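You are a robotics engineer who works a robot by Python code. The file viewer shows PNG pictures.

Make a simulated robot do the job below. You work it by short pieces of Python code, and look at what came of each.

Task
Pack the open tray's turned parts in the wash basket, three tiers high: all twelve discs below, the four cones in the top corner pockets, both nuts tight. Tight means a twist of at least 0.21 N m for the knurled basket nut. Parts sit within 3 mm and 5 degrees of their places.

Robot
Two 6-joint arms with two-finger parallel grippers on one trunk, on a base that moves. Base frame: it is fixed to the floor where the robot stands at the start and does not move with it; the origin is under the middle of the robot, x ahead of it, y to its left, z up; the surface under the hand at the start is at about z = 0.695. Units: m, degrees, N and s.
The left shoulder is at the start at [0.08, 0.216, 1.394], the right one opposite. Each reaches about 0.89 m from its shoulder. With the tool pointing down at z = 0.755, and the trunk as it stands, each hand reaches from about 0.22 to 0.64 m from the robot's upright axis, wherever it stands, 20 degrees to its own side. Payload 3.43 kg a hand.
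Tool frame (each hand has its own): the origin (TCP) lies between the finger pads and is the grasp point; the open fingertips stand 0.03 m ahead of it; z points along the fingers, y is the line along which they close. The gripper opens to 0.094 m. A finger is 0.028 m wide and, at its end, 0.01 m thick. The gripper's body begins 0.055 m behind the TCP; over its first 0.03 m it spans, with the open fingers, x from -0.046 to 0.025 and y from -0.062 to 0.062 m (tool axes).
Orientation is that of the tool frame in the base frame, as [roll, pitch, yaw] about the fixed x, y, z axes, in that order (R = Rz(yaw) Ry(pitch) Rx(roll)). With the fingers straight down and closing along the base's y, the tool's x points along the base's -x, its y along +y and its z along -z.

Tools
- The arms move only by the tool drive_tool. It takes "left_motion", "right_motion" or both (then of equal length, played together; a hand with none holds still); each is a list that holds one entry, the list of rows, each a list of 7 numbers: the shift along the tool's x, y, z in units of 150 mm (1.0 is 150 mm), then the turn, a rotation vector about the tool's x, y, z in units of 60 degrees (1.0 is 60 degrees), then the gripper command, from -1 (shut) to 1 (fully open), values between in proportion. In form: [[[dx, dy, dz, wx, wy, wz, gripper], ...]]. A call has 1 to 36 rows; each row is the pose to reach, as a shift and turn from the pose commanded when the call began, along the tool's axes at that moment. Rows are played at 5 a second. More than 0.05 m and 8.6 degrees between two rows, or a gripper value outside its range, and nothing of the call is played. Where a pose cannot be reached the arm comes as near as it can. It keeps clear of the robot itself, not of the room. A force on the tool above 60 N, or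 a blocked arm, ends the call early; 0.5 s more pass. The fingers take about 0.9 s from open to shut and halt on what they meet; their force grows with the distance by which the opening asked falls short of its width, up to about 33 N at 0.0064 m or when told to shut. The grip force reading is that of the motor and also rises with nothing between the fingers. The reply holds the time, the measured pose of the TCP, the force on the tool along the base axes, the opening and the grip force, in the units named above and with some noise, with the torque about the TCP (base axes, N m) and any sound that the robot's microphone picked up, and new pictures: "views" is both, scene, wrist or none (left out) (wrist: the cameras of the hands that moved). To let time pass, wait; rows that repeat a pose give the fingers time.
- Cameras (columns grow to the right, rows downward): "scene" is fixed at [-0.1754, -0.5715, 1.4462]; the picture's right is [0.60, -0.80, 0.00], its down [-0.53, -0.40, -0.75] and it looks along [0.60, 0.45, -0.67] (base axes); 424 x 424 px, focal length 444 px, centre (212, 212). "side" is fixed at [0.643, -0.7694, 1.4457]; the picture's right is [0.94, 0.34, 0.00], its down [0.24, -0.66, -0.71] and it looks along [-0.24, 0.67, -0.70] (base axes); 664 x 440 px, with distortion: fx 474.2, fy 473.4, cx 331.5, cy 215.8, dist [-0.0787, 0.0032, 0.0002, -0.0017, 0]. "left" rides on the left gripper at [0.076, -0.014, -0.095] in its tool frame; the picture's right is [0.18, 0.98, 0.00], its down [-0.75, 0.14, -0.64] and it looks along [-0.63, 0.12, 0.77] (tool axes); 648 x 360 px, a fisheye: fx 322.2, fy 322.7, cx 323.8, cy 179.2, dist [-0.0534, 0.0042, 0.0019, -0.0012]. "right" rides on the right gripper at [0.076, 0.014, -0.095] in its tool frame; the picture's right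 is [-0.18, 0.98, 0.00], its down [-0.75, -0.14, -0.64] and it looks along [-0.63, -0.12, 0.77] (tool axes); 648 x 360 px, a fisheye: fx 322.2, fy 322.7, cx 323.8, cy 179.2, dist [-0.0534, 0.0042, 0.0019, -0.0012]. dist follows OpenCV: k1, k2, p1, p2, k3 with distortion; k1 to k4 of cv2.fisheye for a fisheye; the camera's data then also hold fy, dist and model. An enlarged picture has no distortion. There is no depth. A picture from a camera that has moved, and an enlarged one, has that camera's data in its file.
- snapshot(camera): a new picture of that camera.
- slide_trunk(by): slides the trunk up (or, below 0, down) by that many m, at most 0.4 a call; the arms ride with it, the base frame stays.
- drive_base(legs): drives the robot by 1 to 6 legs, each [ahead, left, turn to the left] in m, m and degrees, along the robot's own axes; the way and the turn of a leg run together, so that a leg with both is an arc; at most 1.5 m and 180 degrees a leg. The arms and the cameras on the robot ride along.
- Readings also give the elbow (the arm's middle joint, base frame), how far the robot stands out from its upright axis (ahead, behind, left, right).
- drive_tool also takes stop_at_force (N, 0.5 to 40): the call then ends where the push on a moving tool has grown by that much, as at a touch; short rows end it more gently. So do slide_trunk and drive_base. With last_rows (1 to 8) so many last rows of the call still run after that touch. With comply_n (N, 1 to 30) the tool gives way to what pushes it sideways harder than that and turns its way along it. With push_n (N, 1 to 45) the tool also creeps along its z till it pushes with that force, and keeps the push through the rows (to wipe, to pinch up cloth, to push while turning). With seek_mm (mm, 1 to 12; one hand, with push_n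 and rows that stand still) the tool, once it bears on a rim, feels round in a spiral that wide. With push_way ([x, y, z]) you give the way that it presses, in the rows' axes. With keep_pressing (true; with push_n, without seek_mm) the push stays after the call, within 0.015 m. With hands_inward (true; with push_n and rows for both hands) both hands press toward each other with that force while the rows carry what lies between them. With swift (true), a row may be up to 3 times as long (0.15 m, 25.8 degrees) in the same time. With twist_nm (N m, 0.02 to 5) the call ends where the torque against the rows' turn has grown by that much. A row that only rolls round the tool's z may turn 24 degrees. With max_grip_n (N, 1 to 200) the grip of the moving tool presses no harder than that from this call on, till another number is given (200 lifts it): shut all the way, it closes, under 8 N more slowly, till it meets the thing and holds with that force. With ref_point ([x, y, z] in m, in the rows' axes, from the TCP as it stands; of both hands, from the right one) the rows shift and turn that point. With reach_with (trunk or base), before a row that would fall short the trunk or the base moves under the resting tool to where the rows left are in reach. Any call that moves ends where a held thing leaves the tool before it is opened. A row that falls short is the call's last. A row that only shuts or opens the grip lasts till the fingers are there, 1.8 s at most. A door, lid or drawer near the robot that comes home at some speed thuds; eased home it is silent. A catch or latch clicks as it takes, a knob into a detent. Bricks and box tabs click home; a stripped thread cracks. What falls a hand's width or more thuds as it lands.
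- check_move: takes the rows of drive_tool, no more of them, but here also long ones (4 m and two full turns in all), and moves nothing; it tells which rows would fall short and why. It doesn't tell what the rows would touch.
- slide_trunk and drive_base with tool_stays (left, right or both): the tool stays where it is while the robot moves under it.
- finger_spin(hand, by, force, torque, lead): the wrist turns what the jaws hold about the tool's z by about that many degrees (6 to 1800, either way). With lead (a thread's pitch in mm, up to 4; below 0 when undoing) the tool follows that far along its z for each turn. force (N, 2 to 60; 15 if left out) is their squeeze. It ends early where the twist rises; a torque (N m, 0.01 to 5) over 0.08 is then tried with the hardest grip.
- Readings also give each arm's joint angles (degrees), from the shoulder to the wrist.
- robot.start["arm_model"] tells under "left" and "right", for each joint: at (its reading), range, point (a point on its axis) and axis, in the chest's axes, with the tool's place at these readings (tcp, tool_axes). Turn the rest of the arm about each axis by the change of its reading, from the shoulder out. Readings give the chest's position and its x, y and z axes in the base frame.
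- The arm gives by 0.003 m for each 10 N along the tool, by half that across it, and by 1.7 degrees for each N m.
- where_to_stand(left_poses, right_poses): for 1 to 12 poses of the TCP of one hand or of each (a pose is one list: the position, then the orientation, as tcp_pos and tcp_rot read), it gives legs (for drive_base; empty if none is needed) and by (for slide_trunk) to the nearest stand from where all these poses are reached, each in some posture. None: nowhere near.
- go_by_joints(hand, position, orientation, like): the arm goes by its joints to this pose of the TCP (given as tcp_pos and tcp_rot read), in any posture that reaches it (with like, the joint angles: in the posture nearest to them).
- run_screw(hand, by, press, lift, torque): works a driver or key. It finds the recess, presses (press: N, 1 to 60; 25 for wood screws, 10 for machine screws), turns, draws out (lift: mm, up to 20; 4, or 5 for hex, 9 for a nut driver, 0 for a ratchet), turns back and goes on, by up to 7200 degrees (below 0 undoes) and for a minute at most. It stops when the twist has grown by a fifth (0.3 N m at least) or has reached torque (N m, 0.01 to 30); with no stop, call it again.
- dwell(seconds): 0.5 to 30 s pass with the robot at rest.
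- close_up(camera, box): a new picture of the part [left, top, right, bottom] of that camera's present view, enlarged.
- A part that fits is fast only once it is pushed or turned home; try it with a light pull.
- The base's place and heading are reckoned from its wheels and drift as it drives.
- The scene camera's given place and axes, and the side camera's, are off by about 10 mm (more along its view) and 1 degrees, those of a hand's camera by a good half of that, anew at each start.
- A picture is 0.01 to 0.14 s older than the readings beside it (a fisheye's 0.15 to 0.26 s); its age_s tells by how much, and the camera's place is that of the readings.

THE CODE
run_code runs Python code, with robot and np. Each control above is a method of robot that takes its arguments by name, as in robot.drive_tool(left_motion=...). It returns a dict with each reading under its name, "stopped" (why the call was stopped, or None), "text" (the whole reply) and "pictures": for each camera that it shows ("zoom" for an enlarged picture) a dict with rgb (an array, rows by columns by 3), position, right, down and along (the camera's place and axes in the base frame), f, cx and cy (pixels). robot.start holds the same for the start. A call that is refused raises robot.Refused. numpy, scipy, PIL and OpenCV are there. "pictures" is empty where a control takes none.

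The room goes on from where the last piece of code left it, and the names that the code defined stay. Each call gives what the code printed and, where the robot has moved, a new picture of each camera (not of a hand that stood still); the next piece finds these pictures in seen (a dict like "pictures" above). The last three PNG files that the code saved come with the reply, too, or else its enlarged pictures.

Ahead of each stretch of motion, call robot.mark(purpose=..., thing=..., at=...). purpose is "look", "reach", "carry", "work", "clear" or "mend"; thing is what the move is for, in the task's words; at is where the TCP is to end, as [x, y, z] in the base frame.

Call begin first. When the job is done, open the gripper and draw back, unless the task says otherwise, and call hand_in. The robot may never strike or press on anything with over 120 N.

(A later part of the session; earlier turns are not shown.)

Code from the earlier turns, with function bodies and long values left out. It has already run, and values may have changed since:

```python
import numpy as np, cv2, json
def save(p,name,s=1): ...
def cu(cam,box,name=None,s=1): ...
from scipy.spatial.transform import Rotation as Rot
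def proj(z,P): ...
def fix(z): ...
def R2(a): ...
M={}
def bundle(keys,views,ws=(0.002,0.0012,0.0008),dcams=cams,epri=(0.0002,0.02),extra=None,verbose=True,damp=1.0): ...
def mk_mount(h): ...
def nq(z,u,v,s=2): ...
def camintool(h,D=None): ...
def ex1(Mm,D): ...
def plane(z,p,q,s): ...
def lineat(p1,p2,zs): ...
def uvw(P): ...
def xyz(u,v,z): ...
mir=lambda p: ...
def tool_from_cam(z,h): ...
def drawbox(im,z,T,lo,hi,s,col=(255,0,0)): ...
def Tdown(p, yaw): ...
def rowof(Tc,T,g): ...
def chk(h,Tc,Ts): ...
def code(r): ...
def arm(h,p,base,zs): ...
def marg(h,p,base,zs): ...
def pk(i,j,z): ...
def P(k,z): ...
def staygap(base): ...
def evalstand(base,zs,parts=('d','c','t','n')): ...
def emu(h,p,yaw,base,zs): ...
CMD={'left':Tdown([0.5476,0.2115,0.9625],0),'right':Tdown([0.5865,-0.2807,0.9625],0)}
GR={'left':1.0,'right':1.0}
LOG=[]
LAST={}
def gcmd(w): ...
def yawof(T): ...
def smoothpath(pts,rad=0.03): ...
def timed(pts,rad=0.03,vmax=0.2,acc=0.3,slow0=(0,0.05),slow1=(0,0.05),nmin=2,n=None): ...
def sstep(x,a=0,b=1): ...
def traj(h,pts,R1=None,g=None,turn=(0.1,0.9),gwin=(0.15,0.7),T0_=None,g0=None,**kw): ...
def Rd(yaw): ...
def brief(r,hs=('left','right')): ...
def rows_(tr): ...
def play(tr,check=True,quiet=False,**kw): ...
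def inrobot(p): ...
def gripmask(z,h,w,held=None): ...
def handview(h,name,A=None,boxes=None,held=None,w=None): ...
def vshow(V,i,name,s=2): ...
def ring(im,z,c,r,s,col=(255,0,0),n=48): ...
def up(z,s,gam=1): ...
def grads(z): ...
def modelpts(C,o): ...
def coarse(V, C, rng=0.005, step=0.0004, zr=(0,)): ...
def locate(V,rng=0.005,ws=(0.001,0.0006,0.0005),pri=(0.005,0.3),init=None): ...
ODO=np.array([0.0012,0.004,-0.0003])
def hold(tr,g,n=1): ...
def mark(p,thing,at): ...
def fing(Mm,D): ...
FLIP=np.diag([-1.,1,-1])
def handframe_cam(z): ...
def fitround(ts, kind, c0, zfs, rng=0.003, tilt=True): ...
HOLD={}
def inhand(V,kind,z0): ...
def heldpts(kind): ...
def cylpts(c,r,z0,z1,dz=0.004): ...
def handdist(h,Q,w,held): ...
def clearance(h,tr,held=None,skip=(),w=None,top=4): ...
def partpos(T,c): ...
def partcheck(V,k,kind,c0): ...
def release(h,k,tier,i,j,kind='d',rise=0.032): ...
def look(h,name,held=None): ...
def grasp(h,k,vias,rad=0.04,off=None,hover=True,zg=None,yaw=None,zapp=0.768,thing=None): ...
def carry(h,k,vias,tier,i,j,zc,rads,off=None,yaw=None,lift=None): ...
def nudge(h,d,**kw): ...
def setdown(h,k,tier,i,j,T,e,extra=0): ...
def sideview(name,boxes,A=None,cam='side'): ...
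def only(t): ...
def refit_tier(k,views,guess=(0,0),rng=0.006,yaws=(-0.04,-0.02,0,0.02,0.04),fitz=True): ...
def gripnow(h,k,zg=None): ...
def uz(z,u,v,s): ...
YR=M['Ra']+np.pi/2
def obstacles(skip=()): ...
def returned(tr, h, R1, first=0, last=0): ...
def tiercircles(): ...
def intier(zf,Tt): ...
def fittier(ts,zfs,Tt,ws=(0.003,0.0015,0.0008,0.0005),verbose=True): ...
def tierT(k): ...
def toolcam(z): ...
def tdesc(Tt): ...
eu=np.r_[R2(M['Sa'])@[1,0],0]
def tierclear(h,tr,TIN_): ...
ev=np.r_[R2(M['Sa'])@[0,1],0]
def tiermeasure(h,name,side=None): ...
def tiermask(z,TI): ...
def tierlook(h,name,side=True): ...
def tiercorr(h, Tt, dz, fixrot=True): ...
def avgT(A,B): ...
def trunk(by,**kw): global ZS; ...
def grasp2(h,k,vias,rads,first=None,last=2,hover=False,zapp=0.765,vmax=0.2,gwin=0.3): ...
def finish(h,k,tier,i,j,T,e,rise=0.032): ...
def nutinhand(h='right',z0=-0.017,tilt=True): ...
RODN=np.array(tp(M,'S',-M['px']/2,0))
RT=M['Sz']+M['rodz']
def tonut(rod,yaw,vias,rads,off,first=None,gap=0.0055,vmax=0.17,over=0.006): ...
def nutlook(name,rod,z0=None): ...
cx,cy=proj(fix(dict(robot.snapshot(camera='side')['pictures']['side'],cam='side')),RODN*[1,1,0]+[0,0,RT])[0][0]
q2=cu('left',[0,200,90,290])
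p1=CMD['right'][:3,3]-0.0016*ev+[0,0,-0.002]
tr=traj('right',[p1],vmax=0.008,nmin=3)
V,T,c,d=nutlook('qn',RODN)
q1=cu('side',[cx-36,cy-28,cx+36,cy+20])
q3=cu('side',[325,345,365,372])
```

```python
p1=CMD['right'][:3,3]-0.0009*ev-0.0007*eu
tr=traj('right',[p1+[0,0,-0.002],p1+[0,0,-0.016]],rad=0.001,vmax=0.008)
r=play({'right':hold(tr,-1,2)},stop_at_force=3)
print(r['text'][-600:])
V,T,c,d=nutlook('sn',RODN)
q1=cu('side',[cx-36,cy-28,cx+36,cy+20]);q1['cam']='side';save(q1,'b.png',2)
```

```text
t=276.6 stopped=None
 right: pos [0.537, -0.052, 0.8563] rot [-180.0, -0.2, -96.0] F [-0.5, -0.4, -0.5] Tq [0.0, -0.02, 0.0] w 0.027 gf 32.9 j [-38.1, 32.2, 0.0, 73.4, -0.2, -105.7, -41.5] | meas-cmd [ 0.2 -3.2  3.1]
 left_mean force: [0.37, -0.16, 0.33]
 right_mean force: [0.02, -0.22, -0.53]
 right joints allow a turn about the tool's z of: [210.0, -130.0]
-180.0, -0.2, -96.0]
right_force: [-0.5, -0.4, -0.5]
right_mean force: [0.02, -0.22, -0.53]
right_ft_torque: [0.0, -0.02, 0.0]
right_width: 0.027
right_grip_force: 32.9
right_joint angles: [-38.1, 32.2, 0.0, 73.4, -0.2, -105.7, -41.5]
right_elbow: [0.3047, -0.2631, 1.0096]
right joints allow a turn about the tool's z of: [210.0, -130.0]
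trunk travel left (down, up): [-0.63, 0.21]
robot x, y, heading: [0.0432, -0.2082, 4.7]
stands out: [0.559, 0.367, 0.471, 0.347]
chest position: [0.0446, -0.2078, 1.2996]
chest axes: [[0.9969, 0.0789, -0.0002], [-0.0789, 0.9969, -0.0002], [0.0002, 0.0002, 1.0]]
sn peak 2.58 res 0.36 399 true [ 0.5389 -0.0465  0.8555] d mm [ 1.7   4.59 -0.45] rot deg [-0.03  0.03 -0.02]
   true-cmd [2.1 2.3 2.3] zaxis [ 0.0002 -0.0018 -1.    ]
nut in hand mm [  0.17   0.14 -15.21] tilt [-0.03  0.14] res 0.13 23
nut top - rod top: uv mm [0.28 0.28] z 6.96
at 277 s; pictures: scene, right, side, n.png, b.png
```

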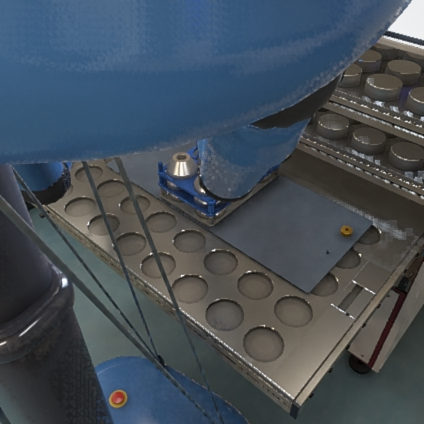

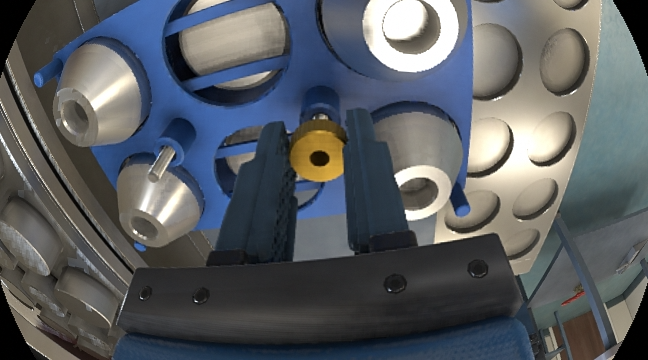

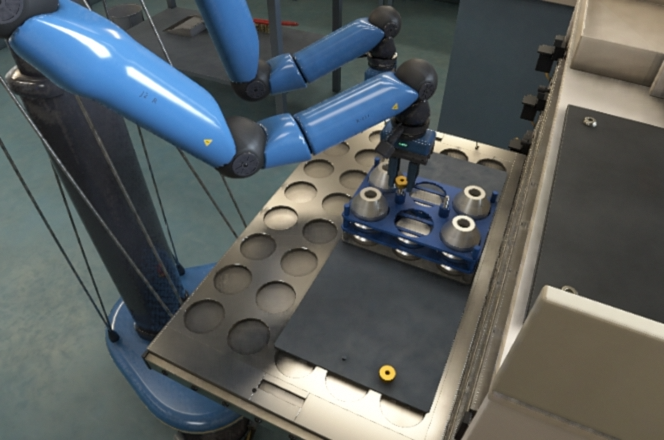

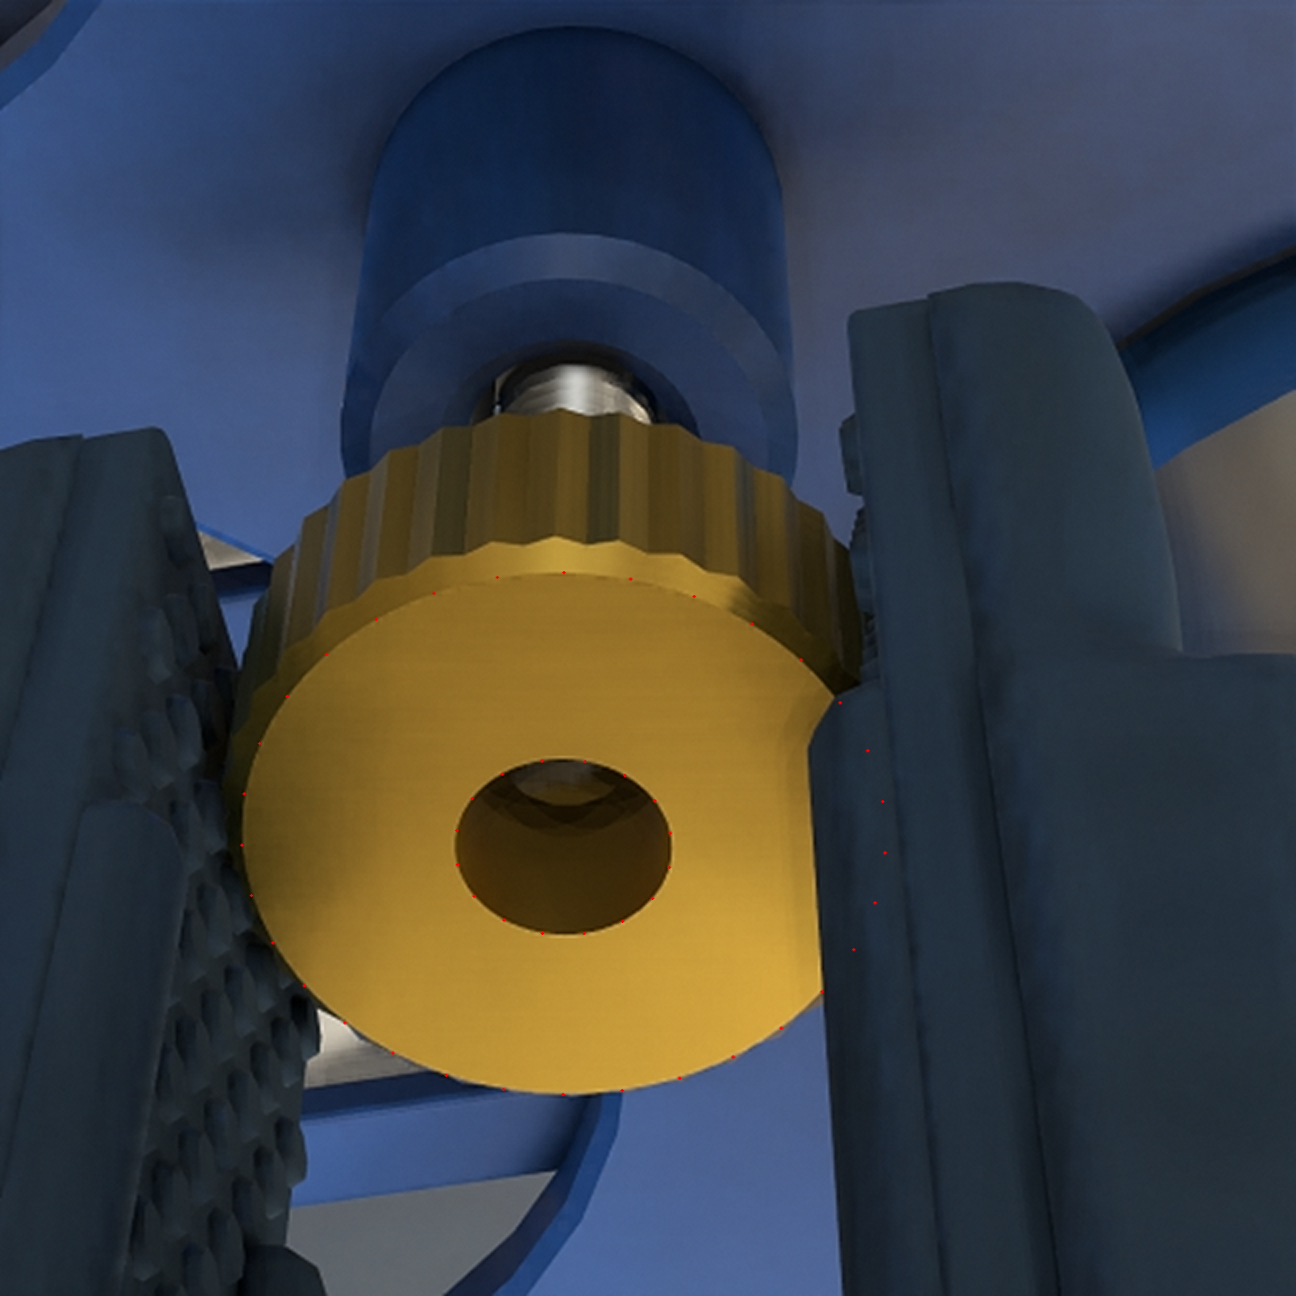

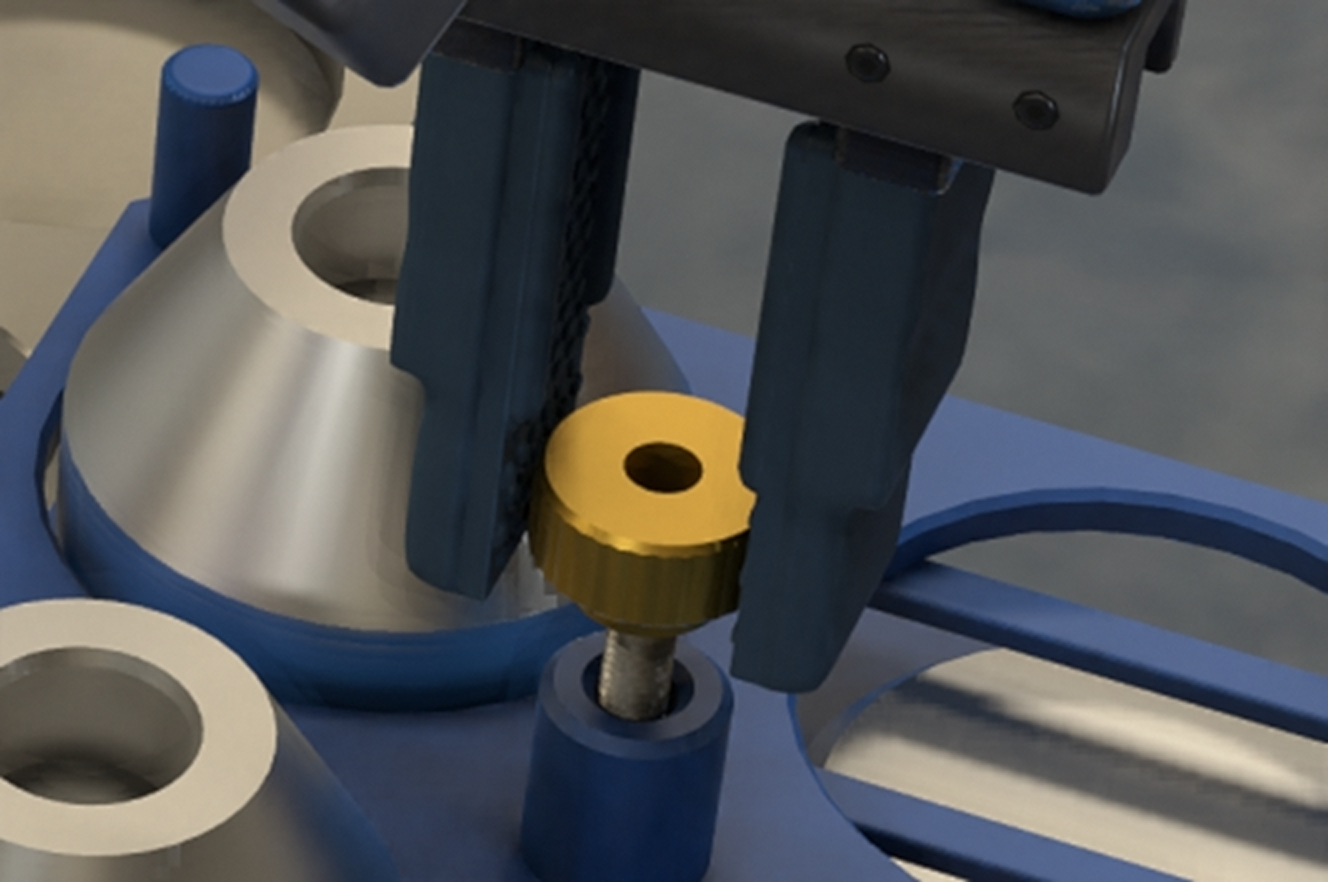

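```python
p1=CMD['right'][:3,3]-0.0002*ev-0.0002*eu
tr=traj('right',[p1+[0,0,-0.011]],vmax=0.006)
r=play({'right':hold(tr,-1,2)},stop_at_force=3)
print(r['text'][:300])
V,T,c,d=nutlook('tn',RODN)
q1=cu('side',[cx-36,cy-28,cx+36,cy+20]);q1['cam']='side';save(q1,'b.png',2)
```

```text
t=279.0 stopped=stopped in row 10 (right hand): the force on the tool changed by as much as was asked; the commanded pose now lies on the row's line, as far along as the tool got
 right: pos [0.5369, -0.0517, 0.8473] rot [-179.9, -0.1, -96.0] F [2.6, 2.9, -3.0] Tq [0.13, -0.08, 0.03] w 0.027 gf 33.2 j [-38.1, 31.7, 0.0, 72.5, -0.2, -104.2, -41.6] | meas-cmd [ 0.3 -2.7  5.1]
 right joints allow a turn about the tool's z of: [210.0, -130.0]
 stopped in row 10 (right hand): the force on the tool changed by as much as was asked; the commanded pose now lies on the row's line, as far along as the tool got
time: 279.0
left_tcp_pos: [0.4087, 0.2328, 0.828]
left_tcp_rot: [-179.9, -0.1, 174.3]
left_force: [0.2, -0.1, 0.0]
left_ft_torque: [-0.01, -0.01, -0.02]
left_width: 0.0857
left_grip_force: 0.1
left_joint angles: [31.5, 5.2, 0.0, 108.3, 0.0, -113.7, -41.7]
left_elbow: [0.1627, 0.0528, 0.9416]
right_t
tn peak 2.43 res 0.38 384 true [ 0.5389 -0.0466  0.846 ] d mm [ 0.22  6.01 -1.29] rot deg [-0.04  0.06 -0.12]
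   true-cmd [2.3 2.4 3.8] zaxis [ 0.0013 -0.0005 -1.    ]
nut in hand mm [  0.46   0.11 -15.57] tilt [0.27 0.07] res 0.13 23
nut top - rod top: uv mm [0.34 0.49] z -2.9
at 279 s; pictures: scene, right, side, n.png, b.png
```

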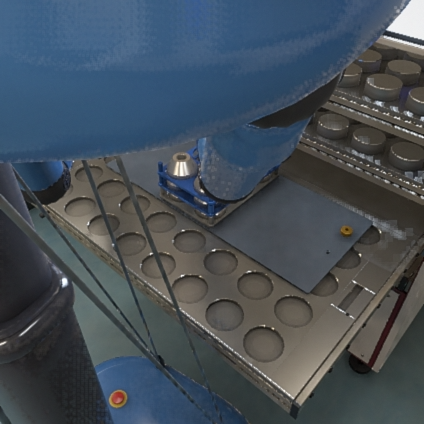

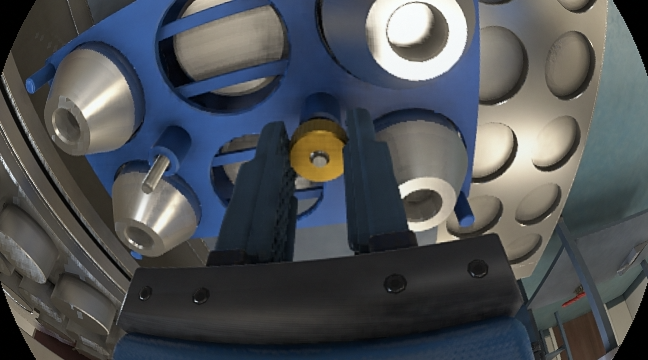

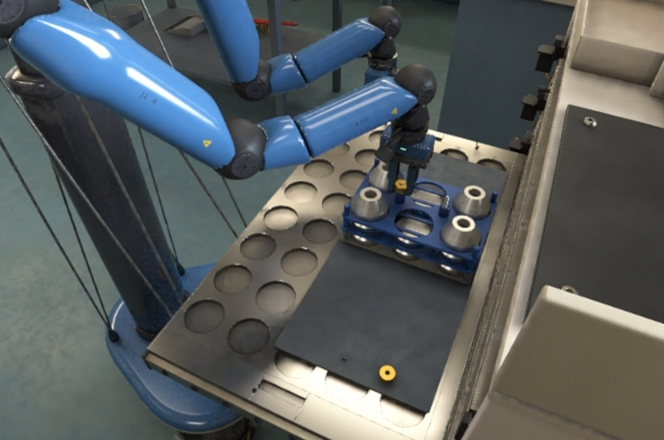

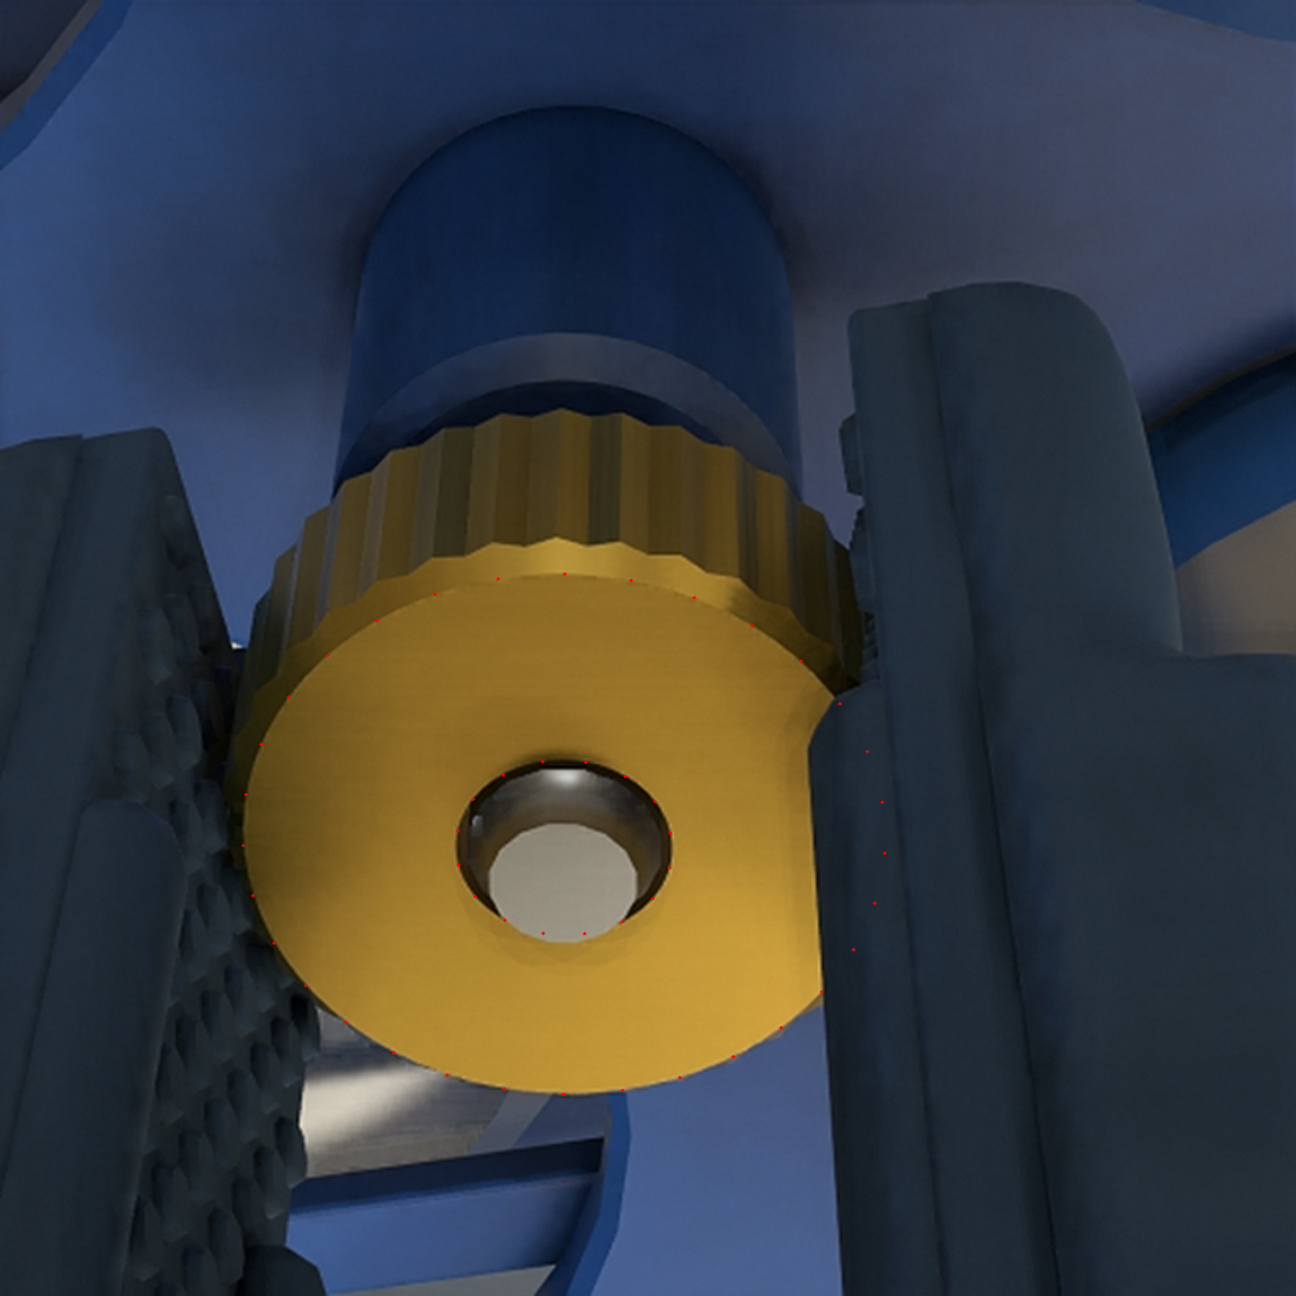

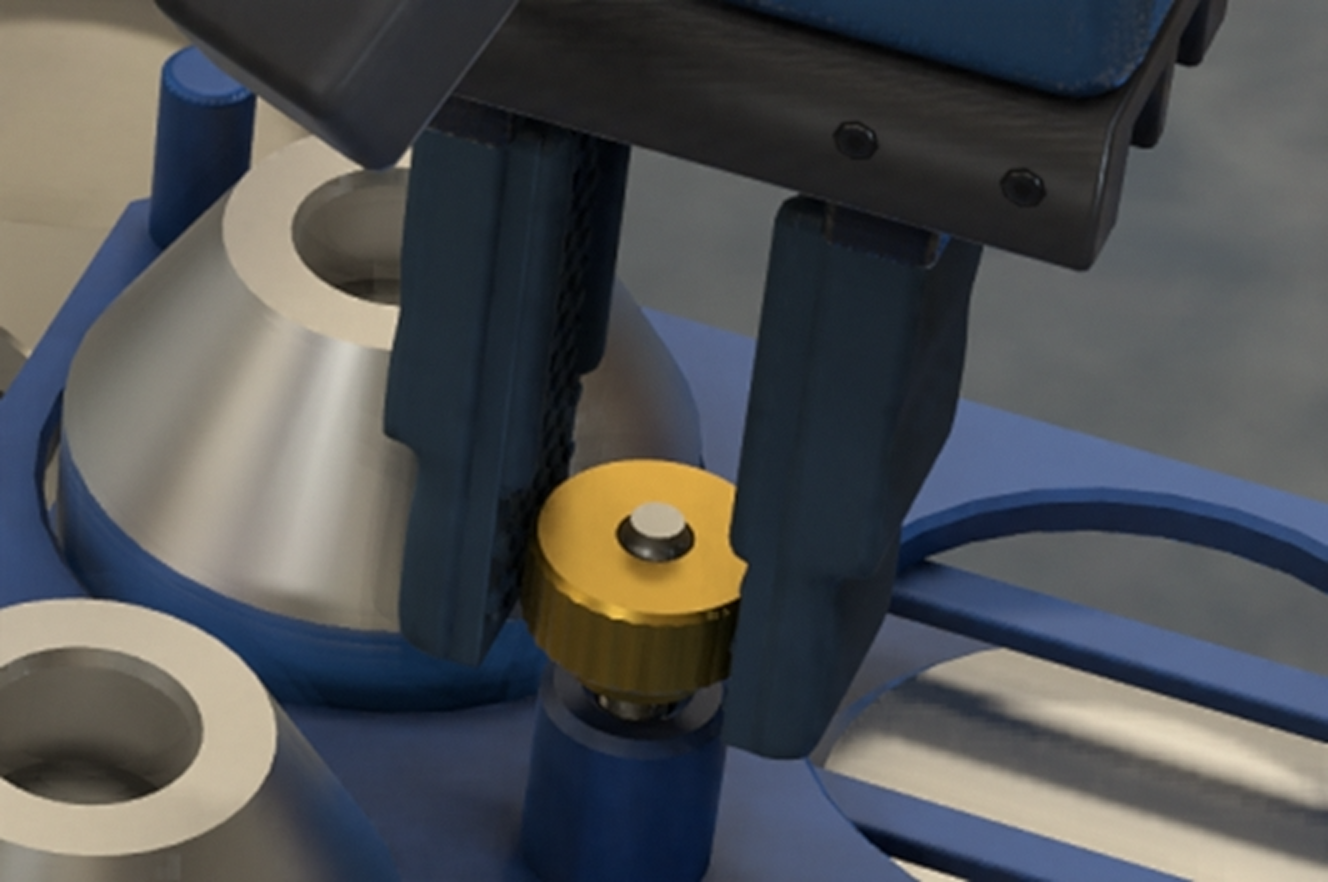

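```python
mark('work','nut',[RODN[0],RODN[1],0.843])
r=robot.finger_spin(hand='right',by=1800,lead=1.25,torque=0.32,force=15);LAST['r']=r;LOG.append(r)
print(r['text'])
```

```text
time: 338.3
left_tcp_pos: [0.4083, 0.2325, 0.8283]
left_tcp_rot: [-179.9, -0.1, 174.3]
left_force: [0.0, 0.0, 0.4]
left_mean force: [-0.38, 0.0, -0.07]
left_ft_torque: [0.0, -0.01, 0.04]
left_width: 0.0857
left_grip_force: 0.1
left_joint angles: [31.5, 5.2, 0.0, 108.3, 0.0, -113.7, -41.7]
left_elbow: [0.1627, 0.0528, 0.9416]
right_tcp_pos: [0.5379, -0.0509, 0.8412]
right_tcp_rot: [-179.5, 0.0, 74.1]
right_force: [1.2, -0.8, 0.6]
right_mean force: [-0.2, -0.25, 0.19]
right_ft_torque: [0.02, -0.02, 0.01]
right_width: 0.0424
right_grip_force: 0.2
right_joint angles: [-37.8, 32.2, 0.0, 70.9, 0.4, -103.4, 148.4]
right_elbow: [0.3054, -0.2634, 1.0111]
trunk travel left (down, up): [-0.63, 0.21]
robot x, y, heading: [0.0432, -0.2082, 4.7]
stands out: [0.571, 0.367, 0.471, 0.347]
chest position: [0.043, -0.2073, 1.2985]
chest axes: [[0.9969, 0.0789, -0.0002], [-0.0789, 0.9969, -0.0001], [0.0002, 0.0001, 1.0]]
fingers rolled: 1090.0
strokes: 7
at 338 s; pictures: scene, right, side
```

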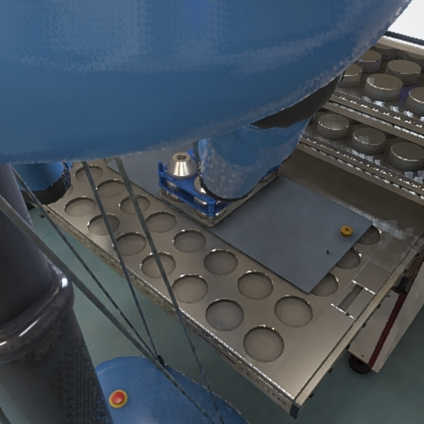

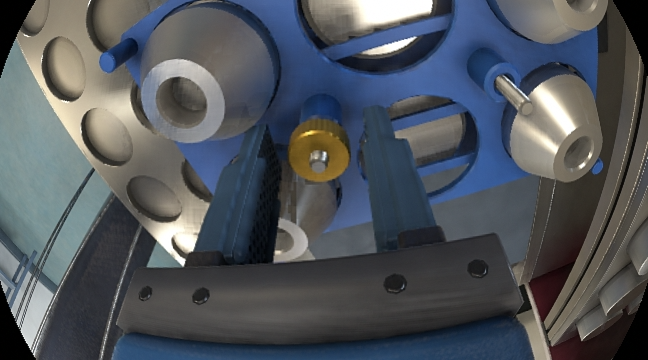

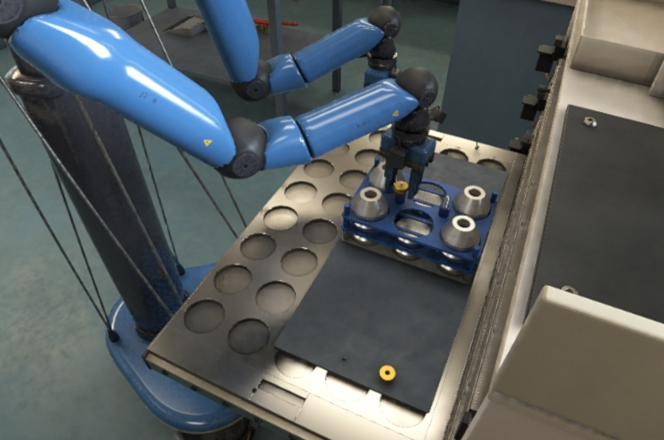

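```python
print(r['stopped'],{k:r[k] for k in r if k not in robot.start and k!='text'})
def synccmd(h,r):
    T_=np.eye(4);T_[:3,:3]=Rot.from_euler('xyz',r[h+'_tcp_rot'],degrees=True).as_matrix();T_[:3,3]=np.array(r[h+'_tcp_pos'])+ODO;return T_
CMD['right']=synccmd('right',r);GR['right']=gcmd(r['right_width'])
V,T,c,d=nutlook('un',RODN,z0=-0.014)
q1=cu('side',[cx-36,cy-24,cx+36,cy+24]);q1['cam']='side';save(q1,'b.png',2)
q2=cu('left',[10,215,70,275]);q2['cam']='left';save(q2,'c.png',2)
```

```text
None {'left_mean force': [-0.38, 0.0, -0.07], 'right_mean force': [-0.2, -0.25, 0.19], 'fingers rolled': 1090.0, 'strokes': 7}
un peak 2.04 res 0.37 524 true [ 0.539  -0.0468  0.8413] d mm [-1.15  5.36 -0.31] rot deg [-0.07  0.14 -0.13]
   true-cmd [-0.1  0.1  0.4] zaxis [-0.0116 -0.0021 -0.9999]
nut in hand mm [ -0.06  -0.12 -15.02] tilt [ 0.41 -0.03] res 0.11 29
nut top - rod top: uv mm [ 0.28 -0.1 ] z -7.06
at 338 s; pictures: n.png, b.png, c.png
```

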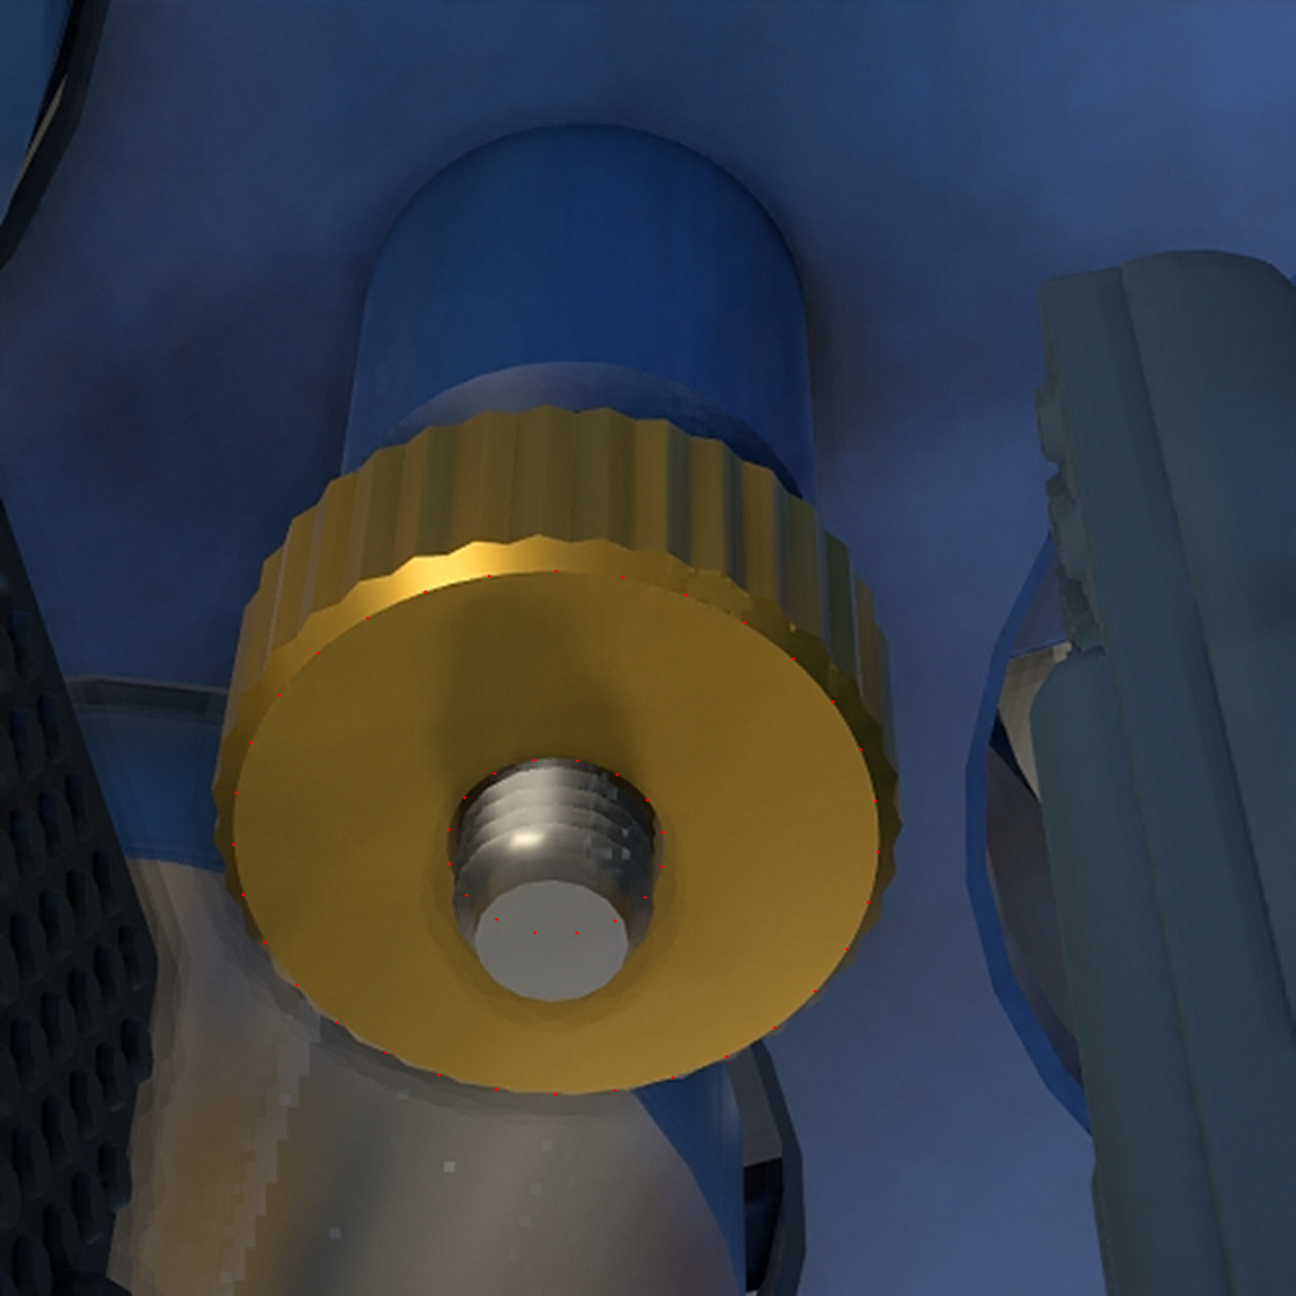

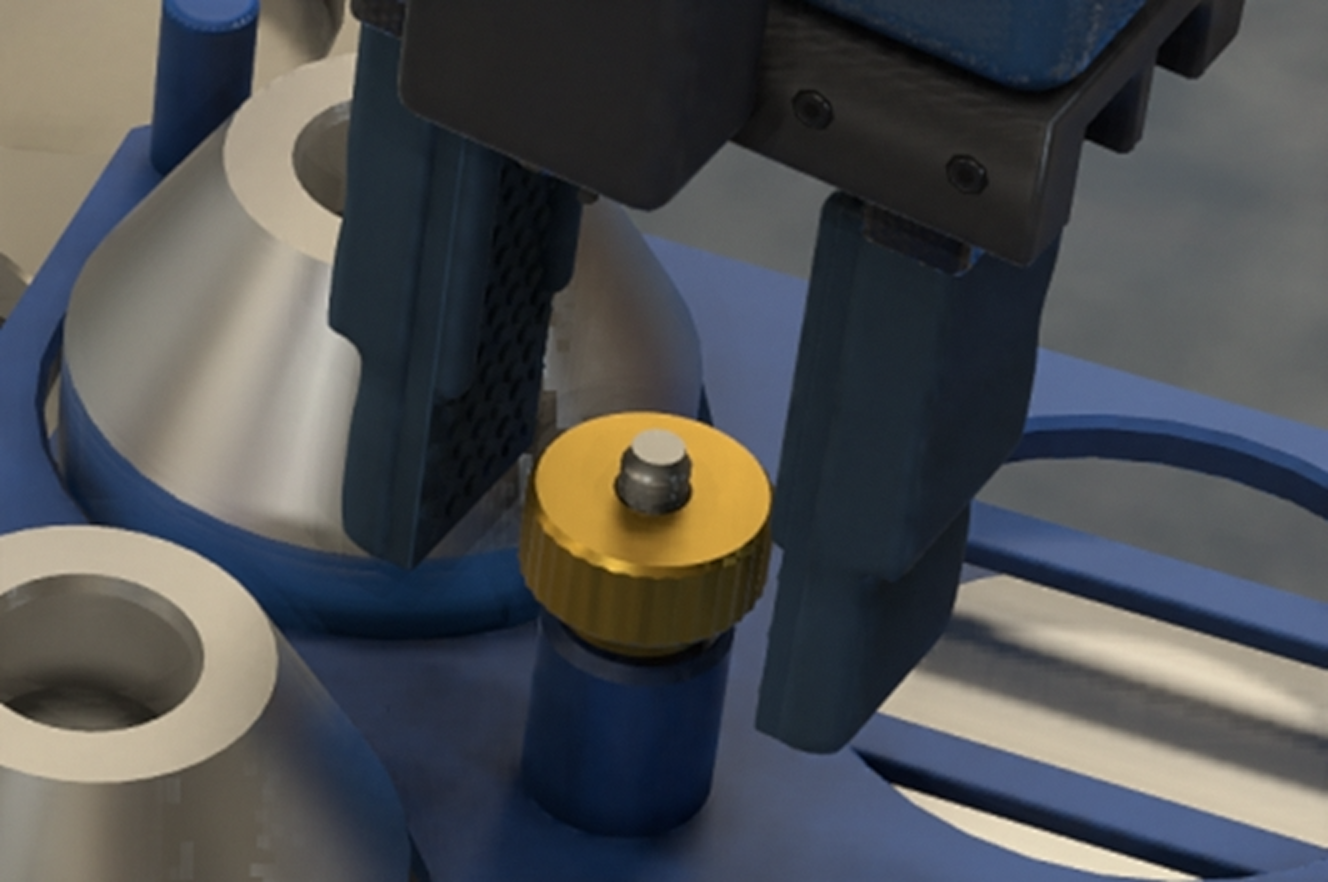

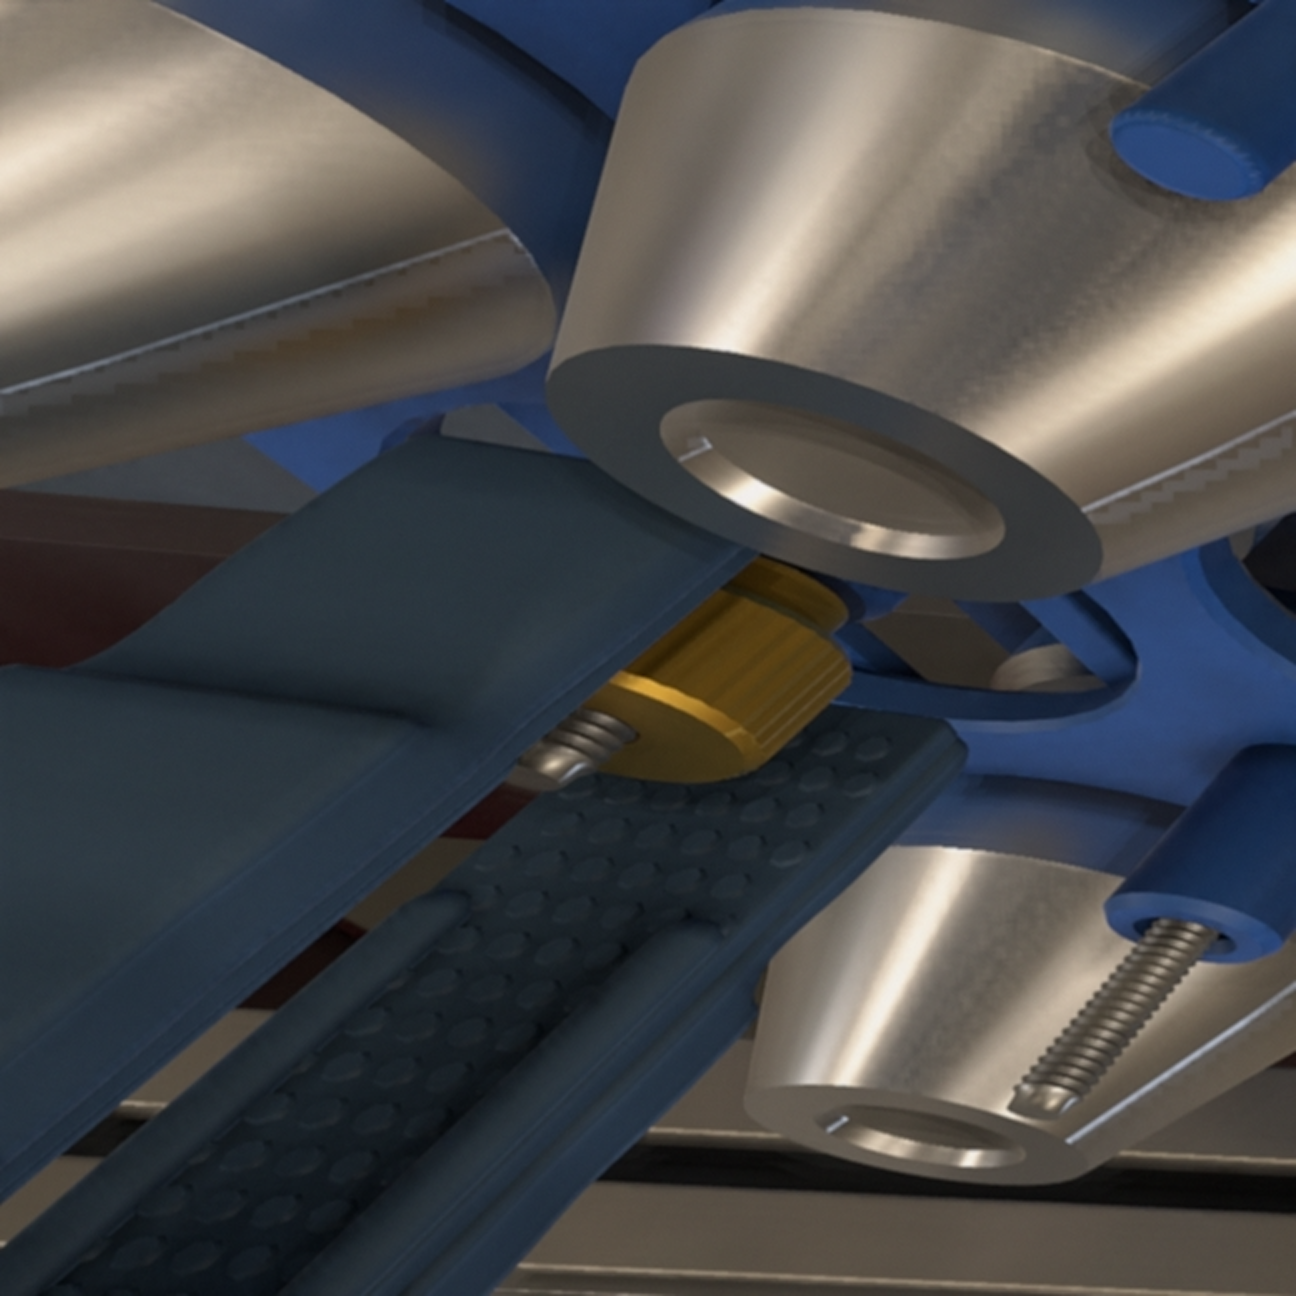

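```python
mark('work','nut',[RODN[0],RODN[1],0.840])
r=robot.finger_spin(hand='right',by=1080,lead=1.25,torque=0.32,force=15);LAST['r']=r;LOG.append(r)
print(r['stopped'],{k:r[k] for k in r if k not in robot.start and k!='text'});print(r['text'][:200]);brief(r,['right'])
CMD['right']=synccmd('right',r);GR['right']=gcmd(r['right_width'])
V,T,c,d=nutlook('vn',RODN,z0=-0.015)
q1=cu('side',[cx-36,cy-24,cx+36,cy+24]);q1['cam']='side';save(q1,'b.png',2)
```

```text
it turns too hard, or the strokes slip, at about 0.29 N m {'left_mean force': [0.16, -0.07, 0.07], 'right_mean force': [0.03, -0.1, 0.24], 'fingers rolled': 425.0, 'strokes': 5}
time: 384.8
left_tcp_pos: [0.4083, 0.2325, 0.8283]
left_tcp_rot: [-179.9, -0.1, 174.3]
left_force: [0.7, -0.1, -0.4]
left_mean force: [0.16, -0.07, 0.07]
left_ft_torque: [0.0, 0.01, -0.01]
left_width:
t=384.8 stopped=it turns too hard, or the strokes slip, at about 0.29 N m
 right: pos [0.538, -0.0508, 0.8388] rot [180.0, -0.7, 156.1] F [0.6, 0.1, 0.9] Tq [-0.01, 0.0, 0.01] w 0.0424 gf 0.1 j [-37.8, 32.0, 0.0, 70.6, 0.7, -102.8, 66.4] | meas-cmd [-1.1 -3.9 -2.1]
 left_mean force: [0.16, -0.07, 0.07]
 right_mean force: [0.03, -0.1, 0.24]
 fingers rolled: 425.0
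 strokes: 5
vn peak 2.04 res 0.28 287 true [ 0.5397 -0.0467  0.8385] d mm [ 1.51  5.21 -0.79] rot deg [ 0.02 -0.01 -0.18]
   true-cmd [ 0.5  0.1 -0. ] zaxis [-0.0089  0.0045 -1.    ]
nut in hand mm [ -0.52  -0.12 -13.02] tilt [-0.22 -0.6 ] res 0.36 30
nut top - rod top: uv mm [0.62 0.14] z -7.86
at 385 s; pictures: scene, right, side, n.png, b.png
```

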